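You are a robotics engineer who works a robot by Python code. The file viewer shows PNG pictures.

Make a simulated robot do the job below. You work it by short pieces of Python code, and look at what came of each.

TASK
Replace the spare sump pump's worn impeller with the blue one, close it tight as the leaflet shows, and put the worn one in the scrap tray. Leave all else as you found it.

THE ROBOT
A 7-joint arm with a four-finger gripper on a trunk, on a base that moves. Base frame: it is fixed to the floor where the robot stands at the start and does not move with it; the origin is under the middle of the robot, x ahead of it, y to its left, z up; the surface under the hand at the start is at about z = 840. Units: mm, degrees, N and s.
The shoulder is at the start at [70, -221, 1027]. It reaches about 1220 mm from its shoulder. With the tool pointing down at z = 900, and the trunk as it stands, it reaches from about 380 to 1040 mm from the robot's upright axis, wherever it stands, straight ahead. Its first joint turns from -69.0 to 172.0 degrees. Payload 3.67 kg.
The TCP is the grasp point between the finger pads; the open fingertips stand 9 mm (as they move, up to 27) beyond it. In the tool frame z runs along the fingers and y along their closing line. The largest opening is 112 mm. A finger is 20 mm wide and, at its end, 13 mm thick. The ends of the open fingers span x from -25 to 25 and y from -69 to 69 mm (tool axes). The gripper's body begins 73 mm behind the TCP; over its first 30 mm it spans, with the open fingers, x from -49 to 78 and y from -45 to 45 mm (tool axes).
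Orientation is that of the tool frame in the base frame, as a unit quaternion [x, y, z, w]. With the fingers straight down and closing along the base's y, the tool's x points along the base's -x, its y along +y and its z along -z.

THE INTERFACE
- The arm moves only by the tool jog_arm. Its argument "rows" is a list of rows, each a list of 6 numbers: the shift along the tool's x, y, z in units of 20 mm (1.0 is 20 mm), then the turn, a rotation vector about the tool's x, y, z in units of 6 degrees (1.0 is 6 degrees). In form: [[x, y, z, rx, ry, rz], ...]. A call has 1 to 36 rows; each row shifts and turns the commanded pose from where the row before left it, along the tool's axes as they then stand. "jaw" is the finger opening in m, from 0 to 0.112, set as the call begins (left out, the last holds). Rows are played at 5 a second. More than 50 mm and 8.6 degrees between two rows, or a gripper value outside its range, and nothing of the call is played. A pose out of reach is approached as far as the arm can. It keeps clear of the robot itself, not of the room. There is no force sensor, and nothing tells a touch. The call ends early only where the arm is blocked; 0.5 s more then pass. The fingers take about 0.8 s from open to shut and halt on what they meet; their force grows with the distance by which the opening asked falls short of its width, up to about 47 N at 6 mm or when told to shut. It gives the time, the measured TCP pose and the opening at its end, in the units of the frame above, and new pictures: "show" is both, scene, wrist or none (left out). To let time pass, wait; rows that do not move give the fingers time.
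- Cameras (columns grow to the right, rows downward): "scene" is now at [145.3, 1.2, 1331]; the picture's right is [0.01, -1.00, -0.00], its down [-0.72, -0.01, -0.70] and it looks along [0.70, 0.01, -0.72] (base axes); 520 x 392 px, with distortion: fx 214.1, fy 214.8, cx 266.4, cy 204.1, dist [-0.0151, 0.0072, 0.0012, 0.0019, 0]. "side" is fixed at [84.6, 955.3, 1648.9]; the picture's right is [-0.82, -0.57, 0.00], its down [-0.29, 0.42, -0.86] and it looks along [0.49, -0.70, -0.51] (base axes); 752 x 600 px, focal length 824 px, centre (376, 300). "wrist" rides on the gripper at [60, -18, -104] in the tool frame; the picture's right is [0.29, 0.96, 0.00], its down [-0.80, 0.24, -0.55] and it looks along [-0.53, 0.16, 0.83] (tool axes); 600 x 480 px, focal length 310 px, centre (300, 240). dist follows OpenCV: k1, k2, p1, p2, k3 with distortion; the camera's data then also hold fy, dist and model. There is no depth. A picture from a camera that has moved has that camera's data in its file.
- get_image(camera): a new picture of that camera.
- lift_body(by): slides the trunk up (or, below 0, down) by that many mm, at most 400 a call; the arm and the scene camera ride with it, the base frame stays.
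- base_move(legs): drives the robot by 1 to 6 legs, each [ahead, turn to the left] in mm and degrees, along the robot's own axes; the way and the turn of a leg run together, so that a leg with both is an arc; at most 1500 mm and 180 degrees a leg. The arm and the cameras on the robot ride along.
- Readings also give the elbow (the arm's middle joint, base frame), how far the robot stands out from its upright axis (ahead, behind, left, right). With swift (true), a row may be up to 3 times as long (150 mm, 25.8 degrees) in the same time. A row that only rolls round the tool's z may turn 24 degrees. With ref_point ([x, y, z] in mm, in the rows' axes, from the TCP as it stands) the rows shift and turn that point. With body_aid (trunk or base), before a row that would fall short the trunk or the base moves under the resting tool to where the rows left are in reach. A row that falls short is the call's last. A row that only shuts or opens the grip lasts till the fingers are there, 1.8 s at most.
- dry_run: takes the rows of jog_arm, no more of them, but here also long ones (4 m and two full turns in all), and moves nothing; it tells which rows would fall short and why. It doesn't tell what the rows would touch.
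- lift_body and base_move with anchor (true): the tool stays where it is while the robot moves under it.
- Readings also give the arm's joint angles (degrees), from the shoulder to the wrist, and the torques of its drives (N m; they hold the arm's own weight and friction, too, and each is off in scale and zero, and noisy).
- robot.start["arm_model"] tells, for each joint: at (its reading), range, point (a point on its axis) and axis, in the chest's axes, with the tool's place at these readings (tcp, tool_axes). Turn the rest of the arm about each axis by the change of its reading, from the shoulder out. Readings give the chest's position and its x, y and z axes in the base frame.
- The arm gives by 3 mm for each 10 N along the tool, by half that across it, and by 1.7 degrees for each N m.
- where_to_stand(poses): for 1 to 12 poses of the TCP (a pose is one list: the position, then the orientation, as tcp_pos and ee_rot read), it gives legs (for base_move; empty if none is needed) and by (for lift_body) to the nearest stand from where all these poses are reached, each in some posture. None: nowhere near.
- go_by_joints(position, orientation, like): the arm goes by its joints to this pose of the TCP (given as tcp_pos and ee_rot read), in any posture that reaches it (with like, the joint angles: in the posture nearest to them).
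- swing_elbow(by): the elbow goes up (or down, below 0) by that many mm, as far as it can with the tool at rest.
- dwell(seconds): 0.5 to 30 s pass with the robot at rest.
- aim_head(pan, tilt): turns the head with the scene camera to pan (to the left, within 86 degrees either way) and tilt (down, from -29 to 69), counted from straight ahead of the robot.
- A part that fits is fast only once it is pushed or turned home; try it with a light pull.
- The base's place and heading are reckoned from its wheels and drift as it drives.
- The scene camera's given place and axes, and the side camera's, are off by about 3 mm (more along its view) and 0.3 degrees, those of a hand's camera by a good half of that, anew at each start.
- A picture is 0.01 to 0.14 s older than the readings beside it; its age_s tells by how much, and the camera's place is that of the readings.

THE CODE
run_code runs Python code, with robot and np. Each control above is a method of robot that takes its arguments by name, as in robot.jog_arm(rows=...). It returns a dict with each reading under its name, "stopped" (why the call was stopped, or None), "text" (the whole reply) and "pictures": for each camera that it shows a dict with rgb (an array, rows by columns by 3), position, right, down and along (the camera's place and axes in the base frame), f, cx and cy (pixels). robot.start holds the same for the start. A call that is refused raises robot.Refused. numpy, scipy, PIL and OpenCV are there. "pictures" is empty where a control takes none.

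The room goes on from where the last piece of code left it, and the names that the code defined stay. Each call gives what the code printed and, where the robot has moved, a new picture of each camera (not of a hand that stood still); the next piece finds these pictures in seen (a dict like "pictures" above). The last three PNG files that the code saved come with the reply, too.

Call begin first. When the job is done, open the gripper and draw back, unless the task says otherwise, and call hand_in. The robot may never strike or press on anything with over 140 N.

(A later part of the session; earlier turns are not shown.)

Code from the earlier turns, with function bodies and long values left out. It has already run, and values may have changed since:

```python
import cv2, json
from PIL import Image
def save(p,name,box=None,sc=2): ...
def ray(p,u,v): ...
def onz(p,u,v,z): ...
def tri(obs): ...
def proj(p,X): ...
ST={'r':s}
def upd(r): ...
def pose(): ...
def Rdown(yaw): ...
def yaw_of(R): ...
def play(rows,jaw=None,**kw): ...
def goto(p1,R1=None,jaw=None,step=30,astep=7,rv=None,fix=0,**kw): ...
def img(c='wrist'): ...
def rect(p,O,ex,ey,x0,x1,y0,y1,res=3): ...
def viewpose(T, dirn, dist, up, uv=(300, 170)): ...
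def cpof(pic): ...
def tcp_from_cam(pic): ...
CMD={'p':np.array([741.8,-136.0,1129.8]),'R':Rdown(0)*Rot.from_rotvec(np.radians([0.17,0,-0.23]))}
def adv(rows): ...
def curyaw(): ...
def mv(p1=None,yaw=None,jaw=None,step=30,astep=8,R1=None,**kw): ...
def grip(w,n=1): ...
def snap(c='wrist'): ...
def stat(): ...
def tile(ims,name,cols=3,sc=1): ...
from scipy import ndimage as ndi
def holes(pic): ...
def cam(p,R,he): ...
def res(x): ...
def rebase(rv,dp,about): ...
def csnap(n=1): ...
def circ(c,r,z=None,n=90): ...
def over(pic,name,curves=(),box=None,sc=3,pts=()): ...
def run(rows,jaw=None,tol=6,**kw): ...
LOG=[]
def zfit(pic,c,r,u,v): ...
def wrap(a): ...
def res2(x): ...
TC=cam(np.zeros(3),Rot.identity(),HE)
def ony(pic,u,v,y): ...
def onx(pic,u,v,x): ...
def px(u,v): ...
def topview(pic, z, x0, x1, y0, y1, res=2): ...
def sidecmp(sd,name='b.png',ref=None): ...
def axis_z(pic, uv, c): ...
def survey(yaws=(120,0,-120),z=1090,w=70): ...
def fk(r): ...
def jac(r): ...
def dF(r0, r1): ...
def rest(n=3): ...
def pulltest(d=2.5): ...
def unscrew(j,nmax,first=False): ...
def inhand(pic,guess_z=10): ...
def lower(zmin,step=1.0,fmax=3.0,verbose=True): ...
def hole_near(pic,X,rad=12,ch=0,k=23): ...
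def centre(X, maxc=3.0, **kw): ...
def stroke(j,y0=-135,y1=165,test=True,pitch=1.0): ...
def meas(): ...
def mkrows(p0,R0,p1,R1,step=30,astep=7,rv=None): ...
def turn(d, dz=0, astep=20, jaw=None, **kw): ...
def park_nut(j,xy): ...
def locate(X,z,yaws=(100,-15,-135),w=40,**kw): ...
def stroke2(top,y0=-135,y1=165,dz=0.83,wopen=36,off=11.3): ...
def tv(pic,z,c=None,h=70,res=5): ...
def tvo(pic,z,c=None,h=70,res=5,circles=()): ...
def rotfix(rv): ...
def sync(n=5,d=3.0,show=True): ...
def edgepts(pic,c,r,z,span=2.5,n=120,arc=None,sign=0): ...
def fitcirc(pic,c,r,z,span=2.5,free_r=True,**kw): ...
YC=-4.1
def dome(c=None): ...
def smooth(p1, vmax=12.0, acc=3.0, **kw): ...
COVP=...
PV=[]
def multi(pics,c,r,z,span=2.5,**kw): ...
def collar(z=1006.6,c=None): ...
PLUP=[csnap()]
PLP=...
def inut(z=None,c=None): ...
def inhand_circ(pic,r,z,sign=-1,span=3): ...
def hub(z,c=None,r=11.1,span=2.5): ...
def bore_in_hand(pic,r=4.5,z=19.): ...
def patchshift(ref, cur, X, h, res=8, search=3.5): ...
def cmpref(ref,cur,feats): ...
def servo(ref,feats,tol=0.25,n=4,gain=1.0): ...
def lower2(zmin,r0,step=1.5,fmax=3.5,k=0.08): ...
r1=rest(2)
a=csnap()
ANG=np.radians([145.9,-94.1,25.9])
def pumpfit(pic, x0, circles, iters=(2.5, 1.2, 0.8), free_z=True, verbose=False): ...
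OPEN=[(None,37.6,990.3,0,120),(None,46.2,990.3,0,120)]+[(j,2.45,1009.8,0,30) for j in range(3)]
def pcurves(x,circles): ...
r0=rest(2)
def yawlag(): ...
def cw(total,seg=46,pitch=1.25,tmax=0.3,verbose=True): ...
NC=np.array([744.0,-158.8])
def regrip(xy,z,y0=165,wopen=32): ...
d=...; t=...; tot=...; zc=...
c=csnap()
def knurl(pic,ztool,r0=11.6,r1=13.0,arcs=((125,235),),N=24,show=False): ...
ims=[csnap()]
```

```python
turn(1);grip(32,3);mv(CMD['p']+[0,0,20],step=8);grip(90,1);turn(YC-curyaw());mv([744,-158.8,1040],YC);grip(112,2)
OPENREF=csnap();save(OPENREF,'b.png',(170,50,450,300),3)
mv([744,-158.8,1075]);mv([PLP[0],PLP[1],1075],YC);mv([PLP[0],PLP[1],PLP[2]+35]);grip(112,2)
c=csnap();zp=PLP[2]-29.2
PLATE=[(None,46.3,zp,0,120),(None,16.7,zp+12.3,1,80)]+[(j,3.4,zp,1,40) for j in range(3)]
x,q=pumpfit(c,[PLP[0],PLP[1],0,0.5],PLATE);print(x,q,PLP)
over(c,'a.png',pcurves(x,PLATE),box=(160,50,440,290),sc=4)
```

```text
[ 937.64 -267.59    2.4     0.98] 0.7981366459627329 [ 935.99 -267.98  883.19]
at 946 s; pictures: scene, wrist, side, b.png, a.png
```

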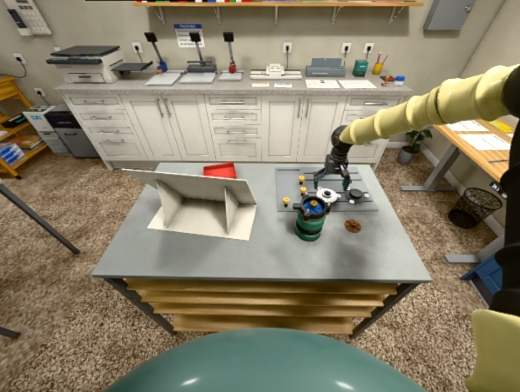

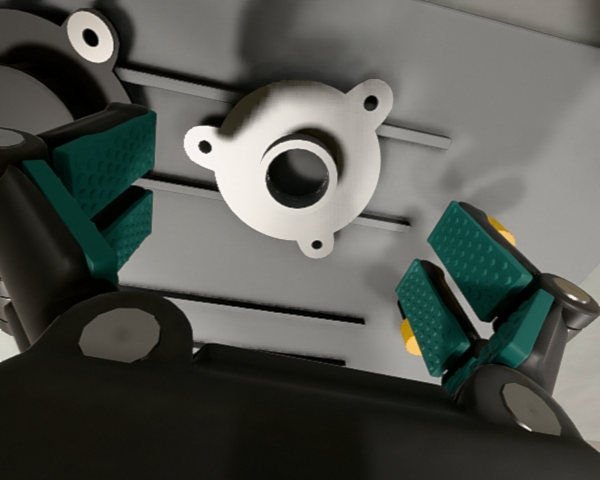

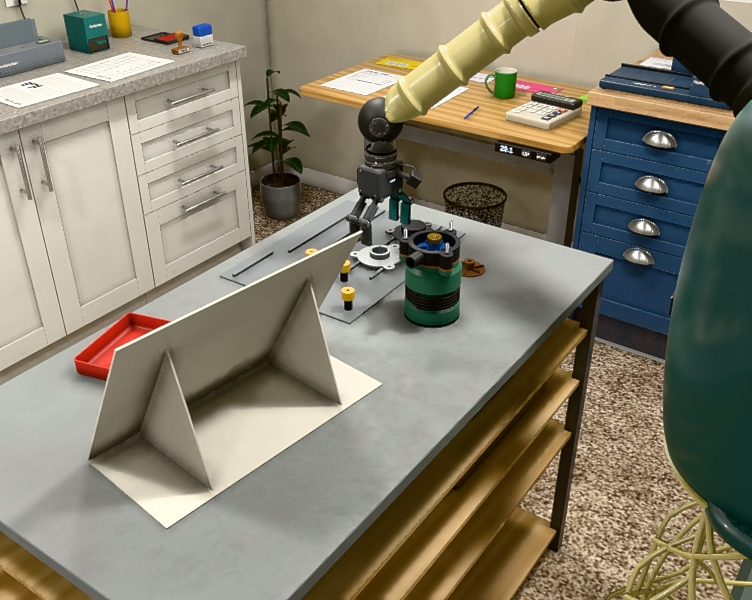

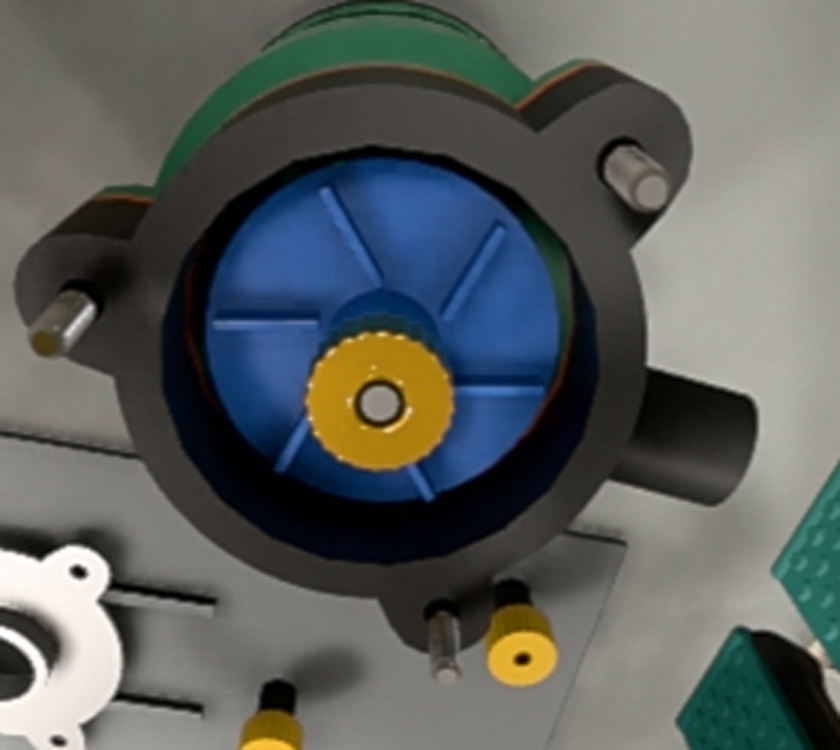

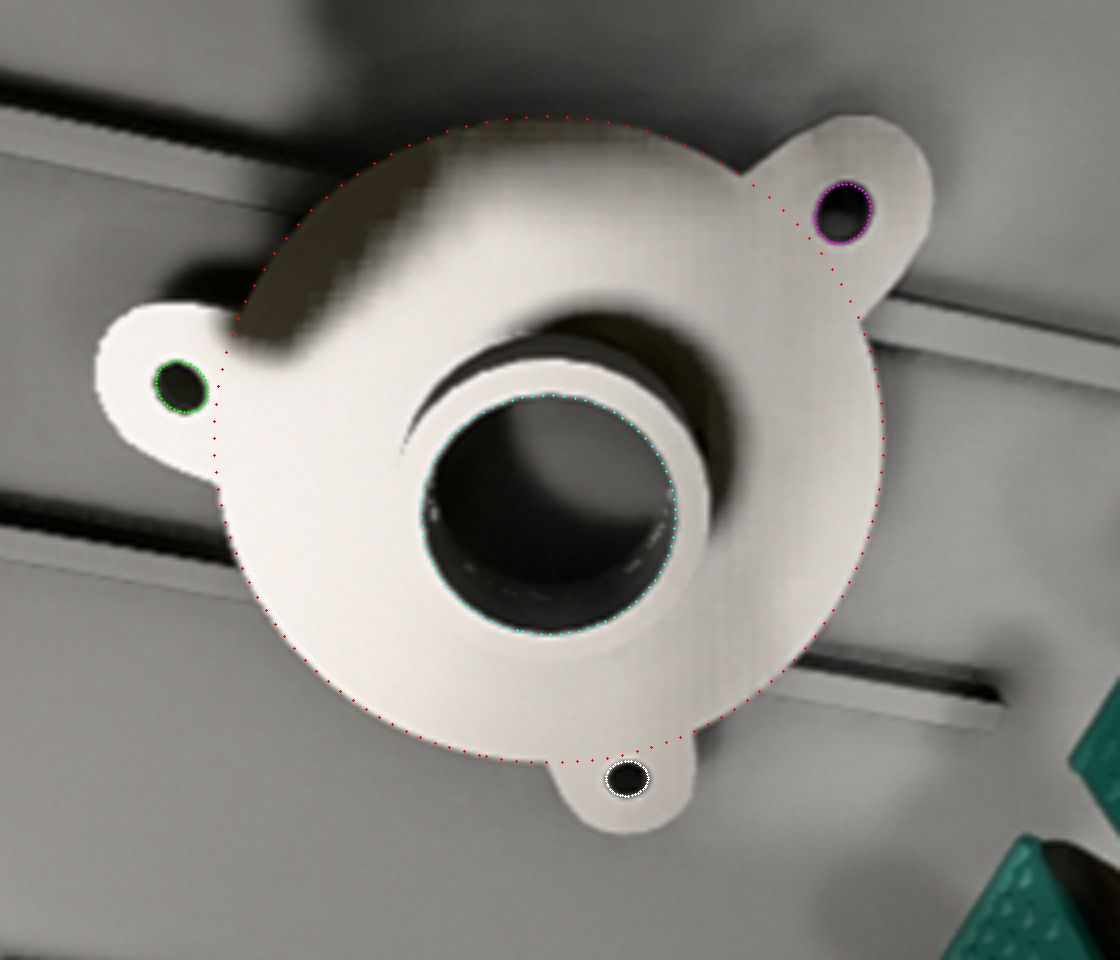

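```python
def platemodel(zp): return [(None,46.3,zp,0,120),(None,16.7,zp+12.3,1,80)]+[(j,3.4,zp,1,40) for j in range(3)]
for c in PV: print('on pump',pumpfit(c,[743.6,-159.5,0,0.5],platemodel(994.3)))
def held(pic,model,off,th=0.5):
    # pose of the held part relative to the commanded TCP, in base axes
    x,q=pumpfit(pic,[pic['cp'][0],pic['cp'][1],0,th],model(pic['cp'][2]-off));x[:2]-=pic['cp'][:2];return x,q
for k in (0,8,10,12,13): print('held',k,held(PLUP[k],platemodel,29.2))
grip(50,2);mv([x[0],x[1],895],YC,step=8);grip(50,1);c=csnap();x,q=pumpfit(c,x,PLATE);print(x,q,CMD['p'])
mv([x[0],x[1],889]);hit=lower(zp+x[2]+28.8,step=1.5,fmax=2.5);print(hit)
c=csnap();x,q=pumpfit(c,x,PLATE);print(x,q,CMD['p'])
r0=rest(2);grip(42,2);grip(0,2);r1=rest(2);print(dF(r0,r1));stat()
smooth(CMD['p']+[0,0,30]);grip(0,1);a=csnap();xh,q=held(a,platemodel,29.2);print(xh,q)
over(a,'a.png',pcurves(xh+np.r_[a['cp'][:2],0,0],platemodel(a['cp'][2]-29.2)),box=(150,60,440,310),sc=4)
```

```text
885.7 meas 886.0 F [-0.54  0.61 -0.34]
  z 885.7 meas 886.0 F [ 0.29  0.16 -0.06]
  z 885.7 meas 886.0 F [-0.18  0.78 -0.42]
  z 885.7 meas 886.0 F [ 0.65  0.61 -0.62]
  z 885.7 meas 886.0 F [-0.47  0.54 -0.76]
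  z 885.7 meas 886.0 F [ 0.47  0.17 -0.65]
  z 885.7 meas 886.0 F [ 0.8   0.74 -1.33]
  z 885.7 meas 886.0 F [-0.75  0.45 -0.62]
  z 885.7 meas 886.0 F [ 0.87  1.29 -1.06]
  z 885.7 meas 886.0 F [ 0.68  1.41 -0.87]
  z 885.7 meas 886.0 F [-0.15  0.9  -0.49]
  z 885.7 meas 886.0 F [ 0.01  1.26 -0.66]
  z 885.7 meas 886.0 F [-0.39  1.69 -0.39]
  z 885.7 meas 886.0 F [-0.61  0.55 -0.34]
  z 885.7 meas 886.0 F [-1.41  0.96  0.53]
  z 885.7 meas 886.0 F [-0.53  1.02 -0.29]
  z 885.7 meas 886.0 F [-0.16  0.53  0.05]
  z 885.7 meas 886.0 F [ 0.09  1.53 -0.77]
  z 885.7 meas 886.0 F [-0.1   1.12 -0.55]
  z 885.7 meas 886.0 F [ 0.15  1.27 -1.4 ]
  z 885.7 meas 886.0 F [-0.33  0.94  0.11]
  z 885.7 meas 886.0 F [ 0.44  1.27 -0.73]
  z 885.7 meas 886.0 F [-0.28  0.55 -0.26]
  z 885.7 meas 886.0 F [-0.8   0.57 -0.7 ]
  z 885.7 meas 886.0 F [ 0.01  0.79 -0.27]
  z 885.7 meas 886.0 F [ 0.87  0.95 -1.73]
  z 885.7 meas 886.0 F [ 0.33  0.5  -0.53]
  z 885.7 meas 886.0 F [ 0.25  0.82 -0.92]
  z 885.7 meas 886.0 F [-0.09  0.78 -0.48]
  z 885.7 meas 886.0 F [-0.47  0.87 -1.23]
  z 885.7 meas 886.0 F [0.17 0.8  0.07]
  z 885.7 meas 886.0 F [-0.63  0.56  0.15]
  z 885.7 meas 886.0 F [ 0.63  0.58 -0.89]
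  z 885.7 meas 886.0 F [-0.45  0.75 -1.31]
  z 885.7 meas 886.0 F [ 0.32  1.04 -0.41]
  z 885.7 meas 886.0 F [-0.23  1.28 -0.77]
  z 885.7 meas 886.0 F [-0.31  1.06 -0.39]
  z 885.7 meas 886.0 F [ 0.12  1.27 -0.47]
  z 885.7 meas 886.0 F [-0.28  0.7  -0.45]
  z 885.7 meas 886.0 F [ 1.01  1.34 -1.71]
  z 885.7 meas 886.0 F [ 0.31  0.46 -1.03]
  z 885.7 meas 886.0 F [-0.2   0.36 -0.68]
  z 885.7 meas 886.0 F [ 0.83  0.67 -0.77]
  z 885.7 meas 886.0 F [-0.3   0.73 -0.09]
  z 885.7 meas 886.0 F [ 0.24  1.56 -0.83]
  z 885.7 meas 886.0 F [ 0.21  0.66 -0.24]
  z 885.7 meas 886.0 F [ 1.19  1.04 -0.97]
  z 885.7 meas 886.0 F [-0.29  0.96  0.15]
  z 885.7 meas 886.0 F [-0.17  1.07 -0.36]
  z 885.7 meas 886.0 F [0.2  0.38 0.05]
  z 885.7 meas 886.0 F [ 0.1   1.34 -0.71]
  z 885.7 meas 886.0 F [-0.42  0.53 -0.22]
  z 885.7 meas 886.0 F [-0.42  0.93 -0.43]
  z 885.7 meas 886.0 F [-0.12  1.05 -0.02]
  z 885.7 meas 886.0 F [-0.29  1.06 -0.61]
  z 885.7 meas 886.0 F [-0.59  1.17 -0.42]
  z 885.7 meas 886.0 F [ 1.07  0.78 -1.12]
  z 885.7 meas 886.0 F [ 0.95 -0.26 -0.43]
  z 885.7 meas 886.0 F [-0.24  1.16 -0.81]
  z 885.7 meas 886.0 F [ 0.42  1.17 -0.63]
  z 885.7 meas 886.0 F [ 0.61  1.4  -1.2 ]
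  z 885.7 meas 886.0 F [-0.03  1.23 -0.4 ]
  z 885.7 meas 886.0 F [-0.13  0.83 -0.32]
  z 885.7 meas 886.0 F [-0.3   1.28 -0.79]
  z 885.7 meas 886.0 F [ 0.71  0.58 -0.85]
  z 885.7 meas 886.0 F [-0.3   0.18 -0.22]
  z 885.7 meas 886.0 F [ 0.56  1.04 -1.21]
  z 885.7 meas 886.0 F [ 0.55  0.51 -0.45]
  z 885.7 meas 886.0 F [-0.48  0.55 -0.4 ]
  z 885.7 meas 886.0 F [ 0.62  1.   -0.69]
  z 885.7 meas 886.0 F [ 0.3   1.21 -0.88]
  z 885.7 meas 886.0 F [-0.12  0.88 -0.54]
  z 885.7 meas 886.0 F [-0.15  0.71 -0.72]
  z 885.7 meas 886.0 F [-0.51  0.23 -0.02]
  z 885.7 meas 886.0 F [-0.2   0.52 -1.23]
  z 885.7 meas 886.0 F [ 0.62  0.47 -0.74]
  z 885.7 meas 886.0 F [-0.59  0.78 -0.66]
  z 885.7 meas 886.0 F [ 0.07  0.13 -0.71]
  z 885.7 meas 886.0 F [0.16 0.55 0.05]
  z 885.7 meas 886.0 F [ 0.27  0.06 -0.83]
  z 885.7 meas 886.0 F [ 0.56  0.53 -0.44]
  z 885.7 meas 886.0 F [ 0.87  0.39 -0.35]
  z 885.7 meas 886.0 F [-0.56  1.42 -0.6 ]
  z 885.7 meas 886.0 F [ 0.5   1.15 -0.56]
  z 885.7 meas 886.0 F [ 1.13  1.18 -0.93]
  z 885.7 meas 886.0 F [-0.22  0.75 -0.83]
  z 885.7 meas 886.0 F [ 0.7   0.99 -1.15]
  z 885.7 meas 886.0 F [-0.36  1.32 -0.23]
  z 885.7 meas 886.0 F [ 0.5   1.11 -0.86]
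  z 885.7 meas 886.0 F [-0.1   0.6  -0.24]
  z 885.7 meas 886.0 F [-0.49  0.98 -0.1 ]
  z 885.7 meas 886.0 F [ 0.11  0.45 -0.23]
  z 885.7 meas 886.0 F [-0.16  0.79 -1.17]
  z 885.7 meas 886.0 F [ 0.4   1.05 -1.09]
  z 885.7 meas 886.0 F [ 0.07  0.62 -0.7 ]
  z 885.7 meas 886.0 F [ 0.66  0.95 -0.53]
  z 885.7 meas 886.0 F [ 0.4   1.04 -0.22]
  z 885.7 meas 886.0 F [-0.31  0.66 -0.22]
  z 885.7 meas 886.0 F [ 0.07  1.19 -0.13]
  z 885.7 meas 886.0 F [-0.2   0.61 -0.57]
  z 885.7 meas 886.0 F [ 0.79  1.36 -0.72]
  z 885.7 meas 886.0 F [ 0.04  0.64 -0.55]
  z 885.7 meas 886.0 F [ 0.79  1.36 -1.05]
  z 885.7 meas 886.0 F [-0.46  0.82 -0.  ]
  z 885.7 meas 886.0 F [-0.59  0.92 -0.52]
  z 885.7 meas 886.0 F [ 0.48  0.96 -0.24]
  z 885.7 meas 886.0 F [-0.33  0.62  0.1 ]
  z 885.7 meas 886.0 F [-0.05  0.91 -1.24]
  z 885.7 meas 886.0 F [-0.6   0.99 -0.07]
  z 885.7 meas 886.0 F [ 0.32  0.68 -0.44]
  z 885.7 meas 886.0 F [-0.13  0.58 -1.02]
  z 885.7 meas 886.0 F [ 0.2   0.92 -0.69]
  z 885.7 meas 886.0 F [-0.31  0.83 -0.36]
  z 885.7 meas 886.0 F [-0.02  1.32 -0.09]
  z 885.7 meas 886.0 F [ 0.4   1.18 -0.63]
  z 885.7 meas 886.0 F [-0.08  1.14 -0.46]
  z 885.7 meas 886.0 F [ 1.11  0.54 -1.37]
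  z 885.7 meas 886.0 F [-0.33  1.11 -1.3 ]
  z 885.7 meas 886.0 F [ 0.5   0.17 -0.76]
  z 885.7 meas 886.0 F [-0.17  0.72 -1.36]
  z 885.7 meas 886.0 F [ 0.05  1.14 -0.82]
  z 885.7 meas 886.0 F [ 0.23  0.65 -0.52]
  z 885.7 meas 886.0 F [ 0.03  0.73 -0.35]
  z 885.7 meas 886.0 F [-0.05  0.57 -1.  ]
  z 885.7 meas 886.0 F [ 1.01  1.06 -1.1 ]
  z 885.7 meas 886.0 F [ 0.18  0.59 -1.21]
  z 885.7 meas 886.0 F [-0.36  0.7   0.05]
  z 885.7 meas 886.0 F [ 0.44  0.93 -1.07]
  z 885.7 meas 886.0 F [ 0.16  1.27 -0.44]
  z 885.7 meas 886.0 F [ 0.18  1.42 -0.28]
  z 885.7 meas 886.0 F [ 1.01  1.1  -0.58]
  z 885.7 meas 886.0 F [ 0.11  1.14 -0.91]
  z 885.7 meas 886.0 F [-0.28  0.76 -1.11]
  z 885.7 meas 886.0 F [ 0.48  1.36 -0.84]
  z 885.7 meas 886.0 F [-0.92  0.57  0.16]
  z 885.7 meas 886.0 F [ 0.37  1.13 -0.86]
  z 885.7 meas 886.0 F [ 0.07  0.71 -0.45]
  z 885.7 meas 886.0 F [ 0.53  1.3  -0.73]
  z 885.7 meas 886.0 F [-0.07  0.89 -0.5 ]
  z 885.7 meas 886.0 F [-0.46  1.4  -0.17]
  z 885.7 meas 886.0 F [-0.09  0.52  0.32]
  z 885.7 meas 886.0 F [-0.42  0.85 -0.14]
  z 885.7 meas 886.0 F [ 0.17  1.72 -0.73]
  z 885.7 meas 886.0 F [ 0.75  0.74 -1.26]
  z 885.7 meas 886.0 F [-0.19  0.43 -0.54]
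  z 885.7 meas 886.0 F [ 0.05  0.9  -0.28]
  z 885.7 meas 886.0 F [-0.34  0.48 -0.36]
  z 885.7 meas 886.0 F [ 0.44  0.6  -0.94]
  z 885.7 meas 886.0 F [-0.15  0.67 -0.31]
  z 885.7 meas 886.0 F [ 0.26  1.28 -0.81]
  z 885.7 meas 886.0 F [-0.59  1.03 -0.3 ]
  z 885.7 meas 886.0 F [-0.63  0.74 -0.59]
  z 885.7 meas 886.0 F [-0.15  0.98 -1.  ]
  z 885.7 meas 886.0 F [-0.36  1.06 -1.14]
  z 885.7 meas 886.0 F [ 0.04  0.93 -0.87]
  z 885.7 meas 886.0 F [-0.08  0.43 -0.28]
  z 885.7 meas 886.0 F [ 0.41  1.16 -0.26]
  z 885.7 meas 886.0 F [-0.07  1.17  0.12]
  z 885.7 meas 886.0 F [ 0.87  0.69 -0.96]
  z 885.7 meas 886.0 F [-0.52  1.15 -0.2 ]
  z 885.7 meas 886.0 F [ 0.27  0.95 -0.34]
  z 885.7 meas 886.0 F [-0.19  1.13 -0.17]
  z 885.7 meas 886.0 F [-0.11  1.09 -0.3 ]
  z 885.7 meas 886.0 F [ 0.78  1.15 -0.51]
  z 885.7 meas 886.0 F [ 0.83  1.08 -0.85]
  z 885.7 meas 886.0 F [-1.07  0.67  0.05]
  z 885.7 meas 886.0 F [-0.15  0.72 -0.58]
  z 885.7 meas 886.0 F [-0.27  0.68  0.39]
  z 885.7 meas 886.0 F [-0.14  0.85 -0.35]
  z 885.7 meas 886.0 F [ 0.34  1.16 -0.07]
  z 885.7 meas 886.0 F [ 0.08  0.93 -0.72]
  z 885.7 meas 886.0 F [0.09 1.06 0.1 ]
Traceback (most recent call last):
  File "code75", line 9, in <module>
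    mv([x[0],x[1],889]);hit=lower(zp+x[2]+28.8,step=1.5,fmax=2.5);print(hit)
                            ~~~~~^^^^^^^^^^^^^^^^^^^^^^^^^^^^^^^^
  File "code29", line 17, in lower
    mv(CMD['p']-[0,0,min(step,CMD['p'][2]-zmin)]);r=rest(1);F=dF(r0,r)
    ~~^^^^^^^^^^^^^^^^^^^^^^^^^^^^^^^^^^^^^^^^^^^
  File "code11", line 25, in mv
    return run(mkrows(CMD['p'],CMD['R'],p1,R1,step,astep,rv),jaw,**kw)
  File "code15", line 9, in run
    r=upd(robot.jog_arm(**a))
          ~~~~~~~~~~~~~^^^^^
<run_path>.BrokenOff: this piece has run for an hour
at 3564 s; pictures: scene, wrist, side
```

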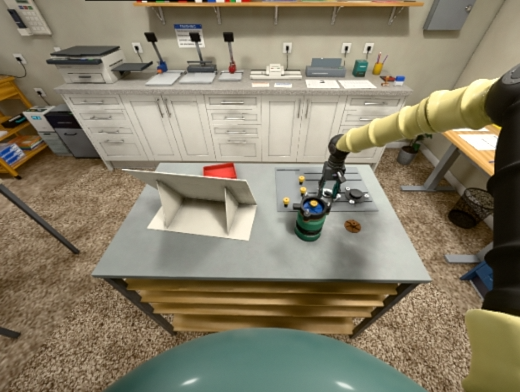

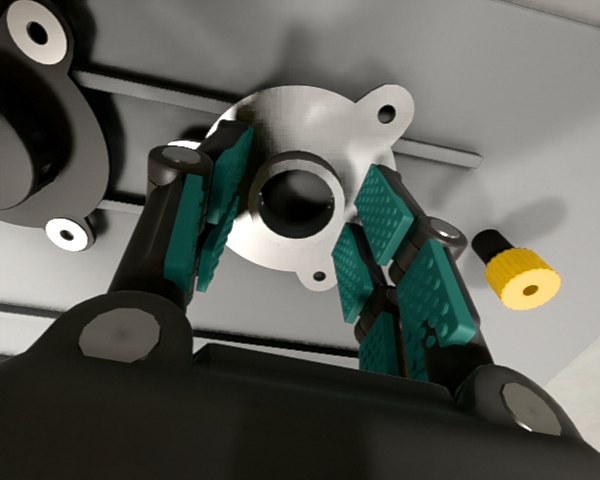

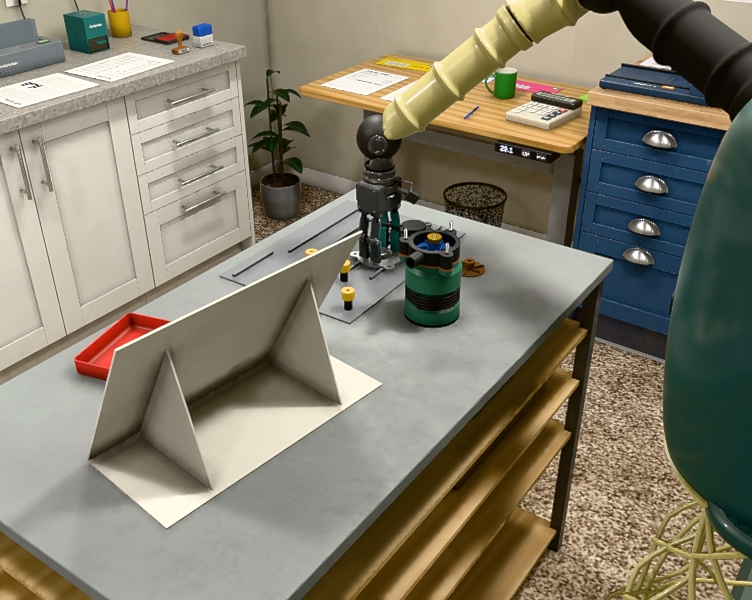

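```python
LOG=LOG[:1500]
def lower(zmin,step=1.0,fmax=3.0,verbose=True):
    r0=rest(2)
    for _ in range(40):
        if CMD['p'][2]<zmin+0.11: break
        mv(CMD['p']-[0,0,min(step,CMD['p'][2]-zmin)]);r=rest(1);F=dF(r0,r)
        if verbose: print('  z %.1f meas %.1f F'%(CMD['p'][2],r['tcp_pos'][2]),F[:3])
        if F[2]<-fmax: return True
    return False
def lower2(zmin,r0,step=1.5,fmax=3.5,k=0.08):
    for _ in range(40):
        if CMD['p'][2]<zmin+0.11: break
        mv(CMD['p']-[0,0,min(step,CMD['p'][2]-zmin)]);r=rest(1);F=dF(r0,r)
        print('  z %.1f meas'%CMD['p'][2],r['tcp_pos'],'F',F[:3])
        if F[2]<-fmax: return True
        if np.hypot(F[0],F[1])>2.5: mv(CMD['p']-[F[0]*k,F[1]*k,0])
    return False
for c in PV: print('on pump',pumpfit(c,[743.6,-159.5,0,0.5],platemodel(994.3)))
for k in (0,8,10,12,13): print('held',k,held(PLUP[k],platemodel,29.2))
run([[0]*6]);stat();c=csnap();print('now',held(c,platemodel,29.2,1.0))
```

```text
on pump (array([ 744.  , -158.8 ,    1.68,    1.39]), np.float64(0.7329192546583851))
on pump (array([ 743.7 , -159.74,    1.3 ,    1.01]), np.float64(0.7329192546583851))
on pump (array([ 743.02, -159.82,    1.44,    0.92]), np.float64(0.7515527950310559))
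held 0 (array([-0.65, -0.09,  1.99,  0.66]), np.float64(0.8229813664596274))
held 8 (array([-0.68,  0.01,  2.16,  0.59]), np.float64(0.8136645962732919))
held 10 (array([-0.67, -0.01,  2.08,  0.53]), np.float64(0.8695652173913043))
held 12 (array([-0.73, -0.02,  2.13,  0.53]), np.float64(0.860248447204969))
held 13 (array([-0.74,  0.03,  2.19,  0.45]), np.float64(0.8260869565217391))
t 3564.1 cmd [ 936.19 -268.28  885.69] yaw -4.1 dp [-0.79 -2.02  0.31] drot [-0.11  0.23 -0.03] w 49.8 q7 34.7 tau [40.01, -4.24, 12.03, -7.64, 0.15, -0.25, 0.07]
now (array([ 0.2 , -0.05,  0.54,  0.93]), np.float64(0.860248447204969))
at 3564 s; pictures: scene, wrist, side
```

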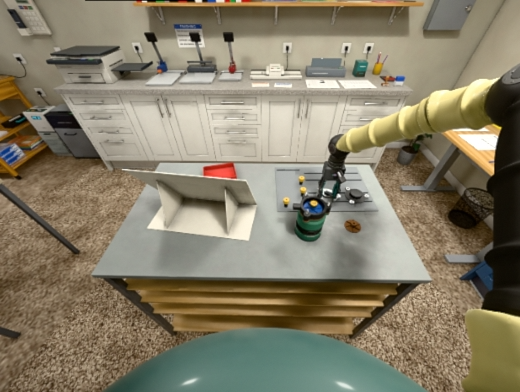

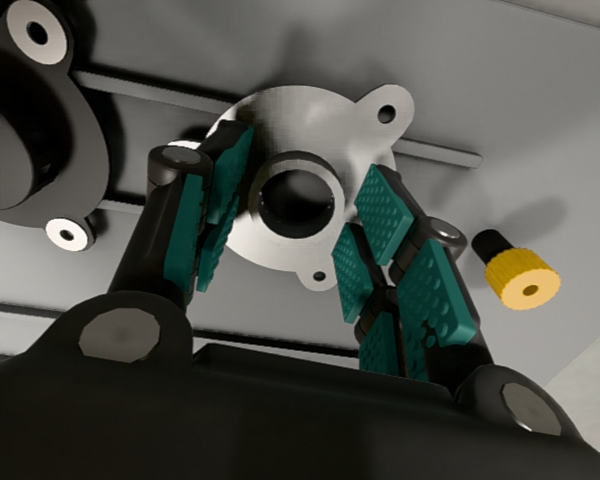

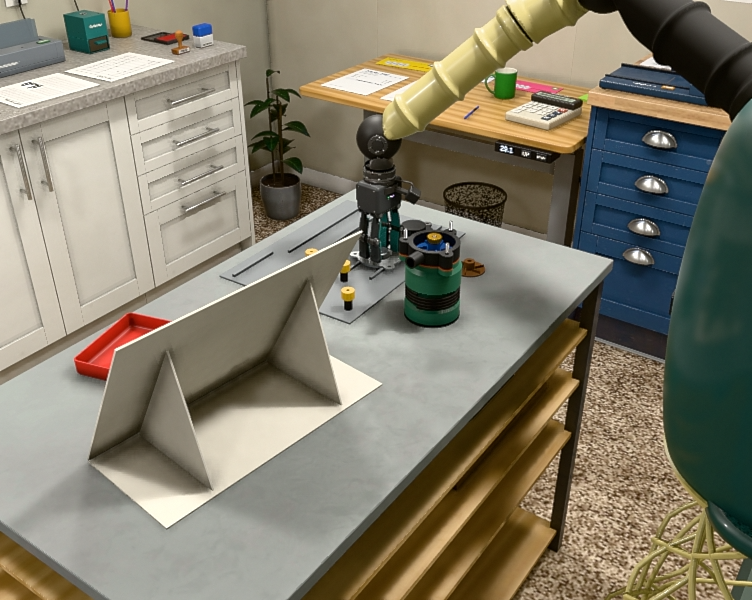

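```python
r0=rest(2);grip(42,2);grip(0,2);r1=rest(2);print(dF(r0,r1));stat()
smooth(CMD['p']+[0,0,30]);grip(0,1);a=csnap();xh,q=held(a,platemodel,29.2,0.9);print(xh,q)
smooth(CMD['p']*[1,1,0]+[0,0,1072.5],vmax=25,acc=6);smooth([743.5,-159.2,1072.5],vmax=25,acc=6);grip(0,1)
c=csnap();print(held(c,platemodel,29.2,0.9))
FP=[([699,-136,990.5],10),([738,-214,990.5],9),([704,-158,963.5],12)]
print(cmpref(PLUP[13],c,FP))
smooth([743.5,-159.2,1049]);grip(0,1);c2=csnap();print(held(c2,platemodel,29.2,0.9))
tile([over(x,None,box=(150,40,440,300),sc=2.2) for x in (PLUP[13],c,PLUP[12],c2)],'a.png',2)
```

```text
[ 0.11  0.11 -0.41 -0.16 -0.11 -0.02]
t 3566.9 cmd [ 936.19 -268.28  885.69] yaw -4.1 dp [-0.79 -2.62  1.11] drot [-0.   -0.11 -0.03] w 37.5 q7 34.8 tau [40.03, -4.96, 11.49, -7.12, 0.19, -0.2, -0.06]
[-0.25  0.08  0.3   0.77] 0.860248447204969
(array([-0.31,  0.1 ,  0.27,  0.58]), np.float64(0.8571428571428571))
[[-0.63 -0.13  0.67]
 [-0.38 -0.    0.73]
 [ 0.75 -2.    0.53]]
(array([-0.34,  0.06,  0.33,  0.8 ]), np.float64(0.8354037267080745))
at 3576 s; pictures: scene, wrist, side, a.png
```

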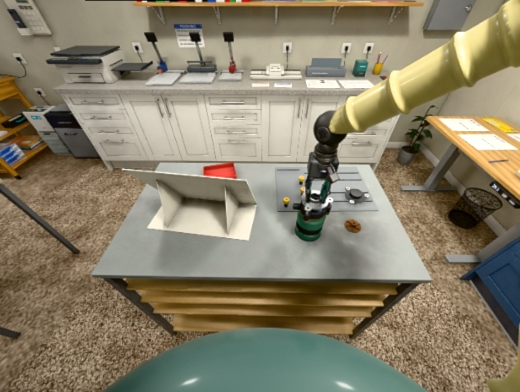

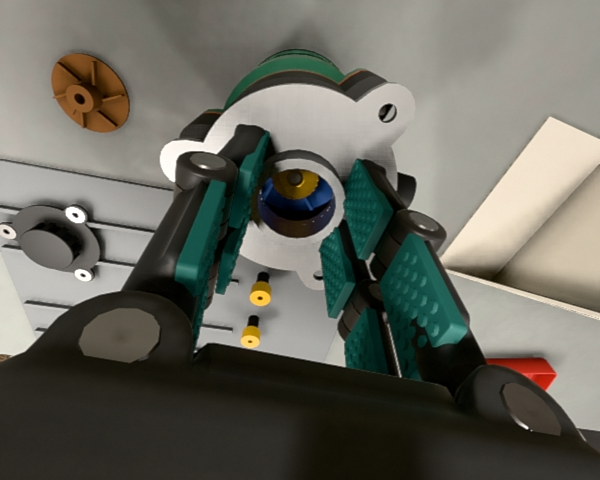

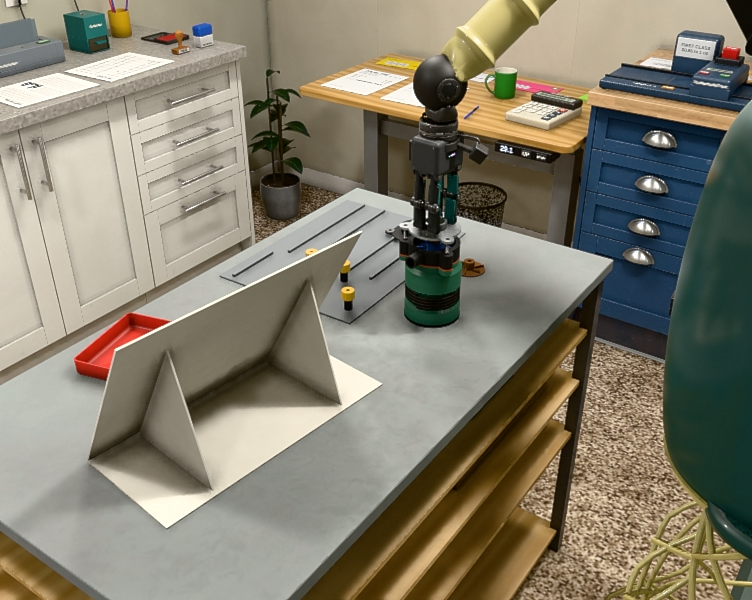

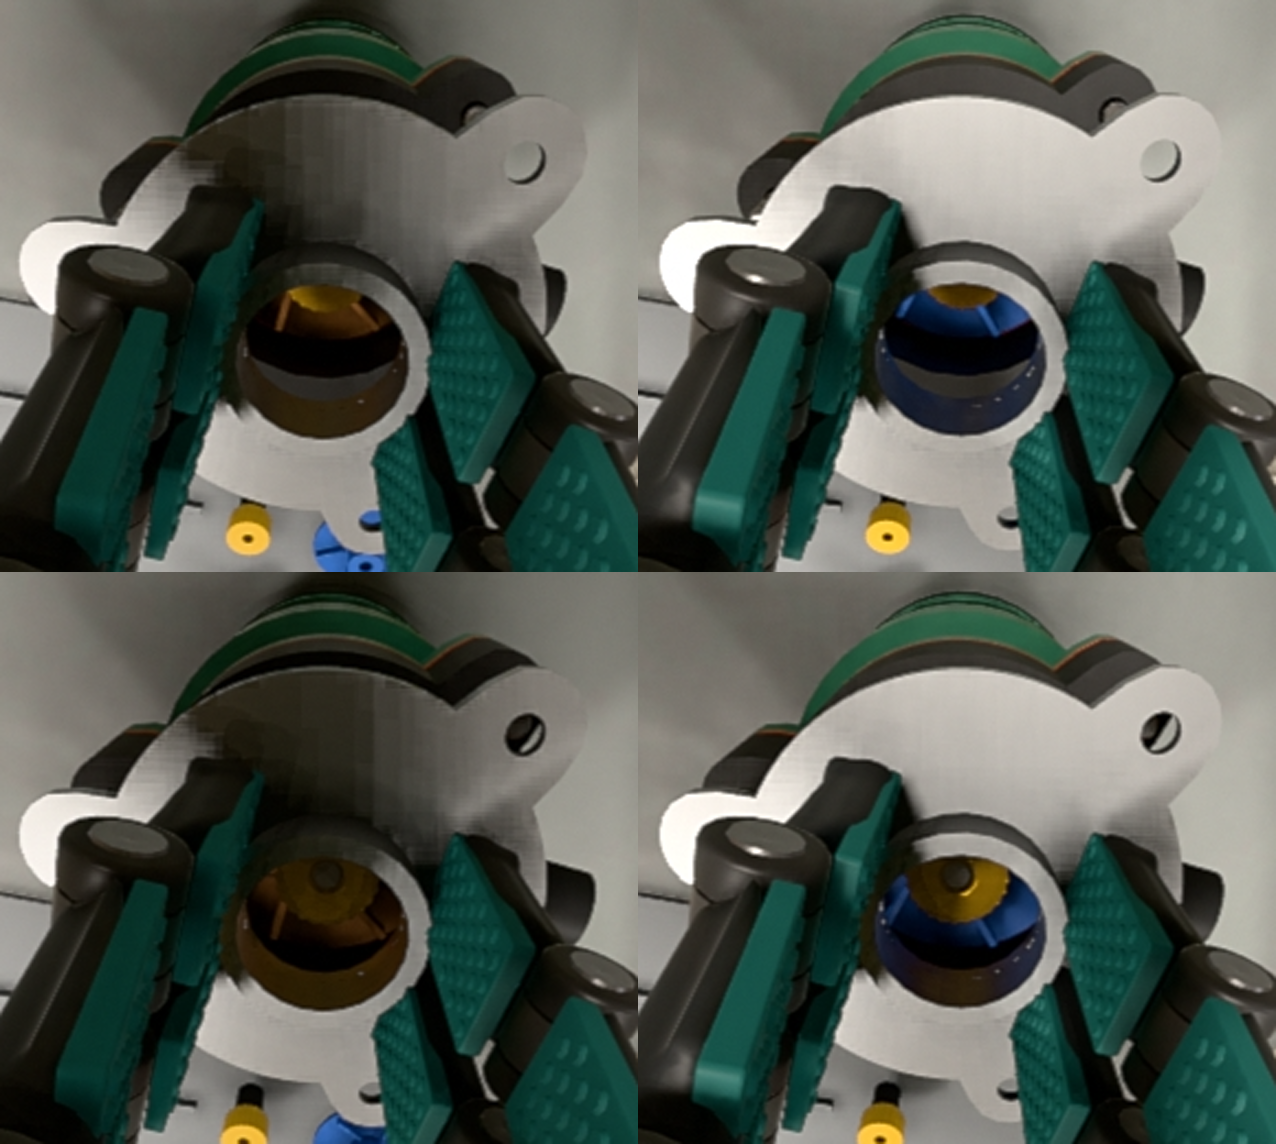

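```python
def shaftrel(pic,z=1000.3):
    f=fitcirc(pic,pic['cp'],4.3,z,span=1.5,sign=1,free_r=False);g=fitcirc(pic,f,12.4,z,span=1.0,sign=-1,free_r=False,arc=(-70,70))
    return f[:2]-pic['cp'][:2],f[3],g[:2]-pic['cp'][:2]
for k in (6,7,8,9,10,11,12): print(k,shaftrel(PLUP[k]))
print('now',shaftrel(c2))
tile([tvo(x,1000.3,x['cp'],h=16,res=12,circles=[(x['cp'],4.3),(x['cp'],12.4)]) for x in (PLUP[9],PLUP[12],c2)]+[tvo(x,1009.8,x['cp']+[-42.7,28.0,0],h=8,res=24,circles=[(x['cp']+[-42.7,28.0,0],2.45)]) for x in (PLUP[9],PLUP[12],c2)],'a.png',3)
```

```text
6 (array([-0.05,  0.12]), np.float64(1.0), array([-0.01,  0.08]))
7 (array([0.58, 0.47]), np.float64(0.9916666666666667), array([0.64, 0.49]))
8 (array([0.82, 0.79]), np.float64(1.0), array([0.78, 0.64]))
9 (array([0.52, 1.04]), np.float64(1.0), array([0.48, 0.97]))
10 (array([0.18, 0.26]), np.float64(0.9833333333333333), array([0.18, 0.38]))
11 (array([-0.16,  0.45]), np.float64(0.925), array([-0.2 ,  0.08]))
12 (array([-0.44,  0.61]), np.float64(0.9), array([-0.46,  0.65]))
now (array([ 0.42, -1.11]), np.float64(0.7916666666666666), array([ 0.44, -1.1 ]))
at 3576 s; pictures: a.png
```

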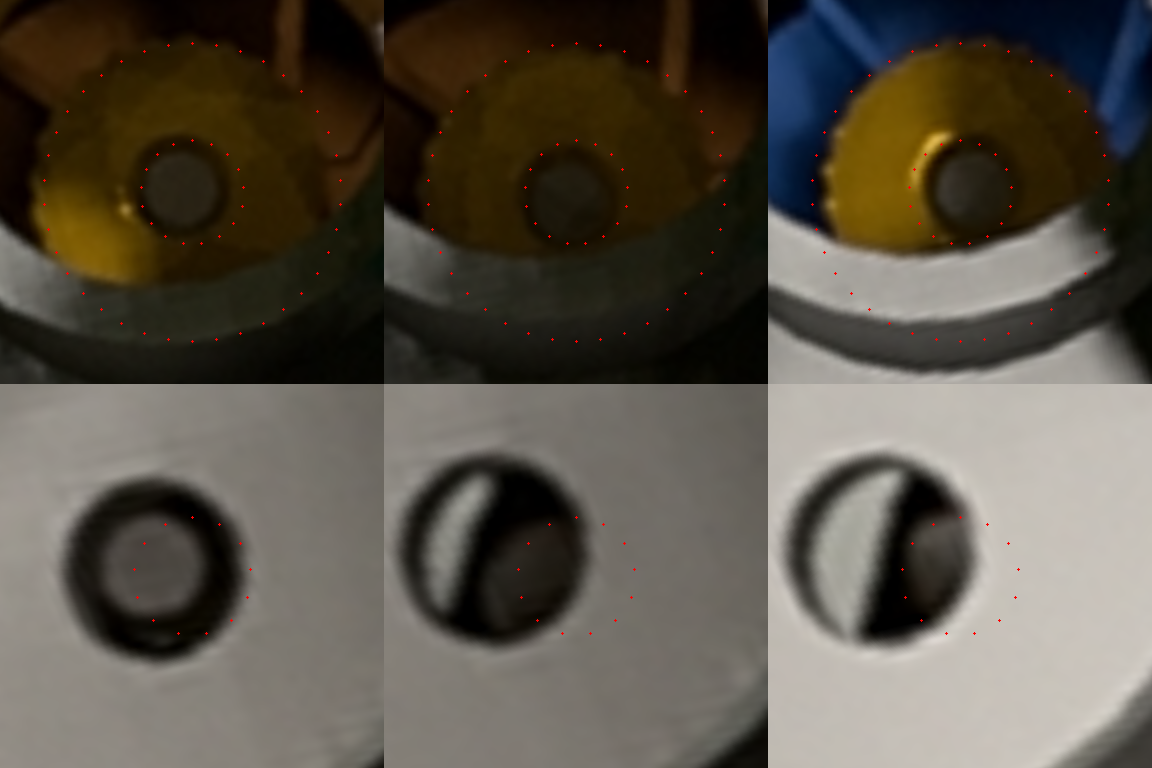

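```python
def servo2(fn,target,tol=0.3,n=4,gain=0.7):
    for i in range(n):
        e=fn(csnap())-np.array(target);print('  off',e)
        if np.linalg.norm(e)<tol: return True
        mv(CMD['p']+[e[0]*gain,e[1]*gain,0]);run([[0]*6])
    return False
mv(CMD['p']+[0,-1.0,-3.5]);run([[0]*6])
servo2(lambda p:shaftrel(p)[0],(0.4,0.3))
r0=rest(2);hit=lower2(1020,r0,step=1.5,fmax=3.0);print(hit)
c=csnap();print(shaftrel(c),held(c,platemodel,29.2,0.7));over(c,'a.png',box=(150,40,440,300),sc=3.5);sidecmp(snap('side'))
```

```text
off [ 0.66 -0.01]
  off [-0.75  0.16]
  off [0.02 0.43]
  off [-0.2  -0.28]
  z 1044.0 meas [743.3, -160.4, 1043.7] F [ 0.03  0.01 -0.86]
  z 1042.5 meas [741.6, -161.2, 1043.8] F [ 0.16 -0.36 -0.92]
  z 1041.0 meas [741.6, -161.1, 1039.9] F [-0.9  -0.77 -0.51]
  z 1039.5 meas [742.4, -161.3, 1040.3] F [-0.96 -0.02 -0.25]
  z 1038.0 meas [742.4, -161.5, 1037.0] F [-0.41  0.64 -1.65]
  z 1036.5 meas [742.1, -161.3, 1036.3] F [-0.36 -0.56 -0.45]
  z 1035.0 meas [741.7, -160.4, 1036.1] F [-0.53 -0.19 -0.12]
  z 1033.5 meas [741.8, -160.8, 1034.0] F [-1.47 -0.48  0.61]
  z 1032.0 meas [741.7, -160.2, 1032.5] F [-1.68 -0.56  0.42]
  z 1030.5 meas [742.8, -161.3, 1030.2] F [-0.53 -1.11 -0.26]
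  z 1029.0 meas [743.3, -159.4, 1028.4] F [-0.27 -0.79 -0.64]
  z 1027.5 meas [743.0, -162.5, 1027.2] F [-0.77 -0.28 -0.16]
  z 1026.0 meas [742.8, -159.7, 1025.9] F [-1.15 -1.1  -0.51]
  z 1024.5 meas [742.7, -161.5, 1024.6] F [-0.49 -1.42 -1.4 ]
  z 1023.0 meas [742.7, -161.6, 1024.3] F [-3.7  -1.87 -1.03]
  z 1021.5 meas [742.7, -161.6, 1024.3] F [-1.44 -0.91 -5.81]
True
(array([-0.75,  0.29]), np.float64(1.0), array([-0.96,  0.29])) (array([-0.31,  0.04,  0.27,  0.77]), np.float64(0.8354037267080745))
at 3594 s; pictures: scene, wrist, side, a.png, b.png
```

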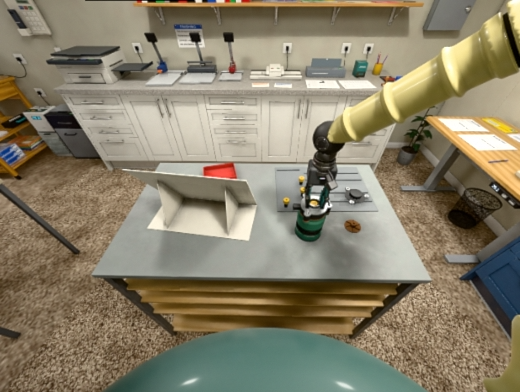

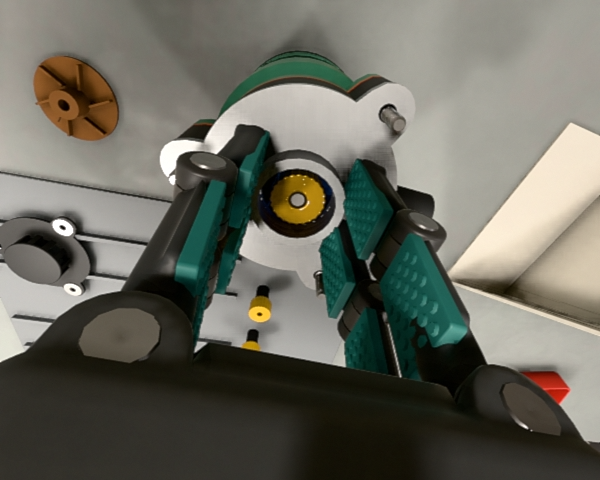

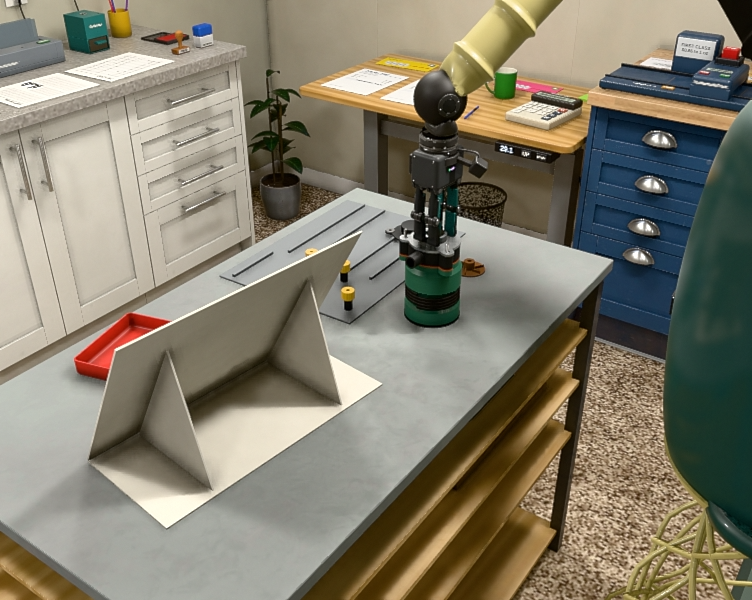

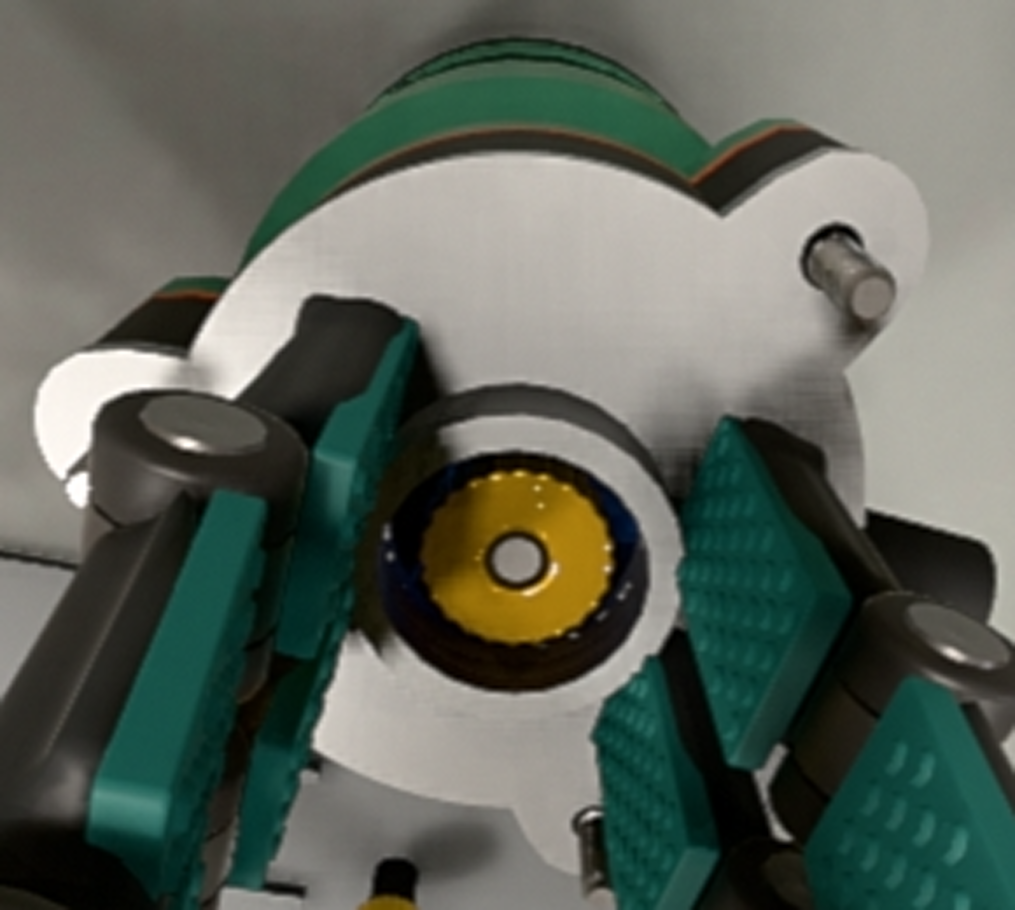

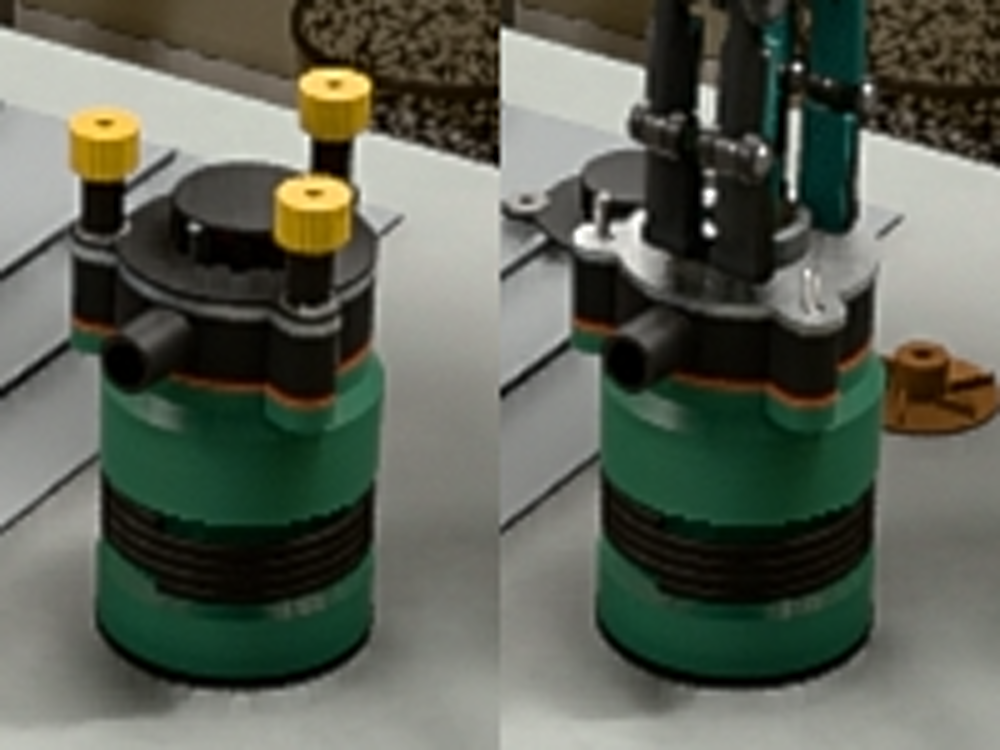

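```python
mv(CMD['p']+[0,0,2.2]);grip(41,2);grip(50,2);mv(CMD['p']+[0,0,21],step=7);grip(112,2)
c=csnap();PLREF=c
for p_ in (PV[-1],c):
    x,q=pumpfit(p_,[743.6,-159.5,1,0.8],platemodel(994.3));f=fitcirc(p_,x,12.4,1000.3+x[2],sign=-1);print(x,q,'nut rel',f[:2]-x[:2],f[2])
tile([over(x,None,box=(160,50,440,290),sc=2.3) for x in (PV[-1],c)],'b.png',2)
mv(CMD['p']*[1,1,0]+[0,0,1075]);mv([COVP[0],COVP[1],1075],YC);mv([COVP[0],COVP[1],COVP[2]+35]);grip(112,2)
c=csnap();zc_=COVP[2]-29.5
def covermodel(z): return [(None,46.3,z,0,120),(None,26.8,z+17.3,0,100)]+[(j,9.9,z+1.6,-1,50) for j in range(3)]
x,q=pumpfit(c,[COVP[0],COVP[1],0,0.5],covermodel(zc_));print(x,q,COVP)
def washers(pic,x,z):
    out=[]
    for j in range(3):
        cj=x[:2]+51*np.array([np.cos(ANG[j]+np.radians(x[3])),np.sin(ANG[j]+np.radians(x[3]))])
        f=fitcirc(pic,cj,3.3,z+1.6+x[2],span=1.4,sign=1);out.append(np.r_[f[:2]-cj,f[2:]])
    return np.array(out)
print(washers(c,x,zc_))
Image.fromarray(tvo(c,zc_+1.6+x[2],x,h=68,res=8)).save('a.png')
```

```text
[ 743.03 -159.82    1.42    0.92] 0.7701863354037267 nut rel [0.06 0.04] 12.310892256971865
[ 743.97 -159.49    2.03    0.87] 0.8385093167701864 nut rel [0.28 0.48] 12.363920855549525
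[ 937.1  -399.79    2.21    0.84] 0.6451612903225806 [ 936.97 -399.96  884.01]
[[-0.   -0.23  3.25  1.  ]
 [ 0.2  -0.61  3.22  1.  ]
 [-0.07 -0.18  2.99  0.97]]
at 3605 s; pictures: scene, wrist, side, b.png, a.png
```

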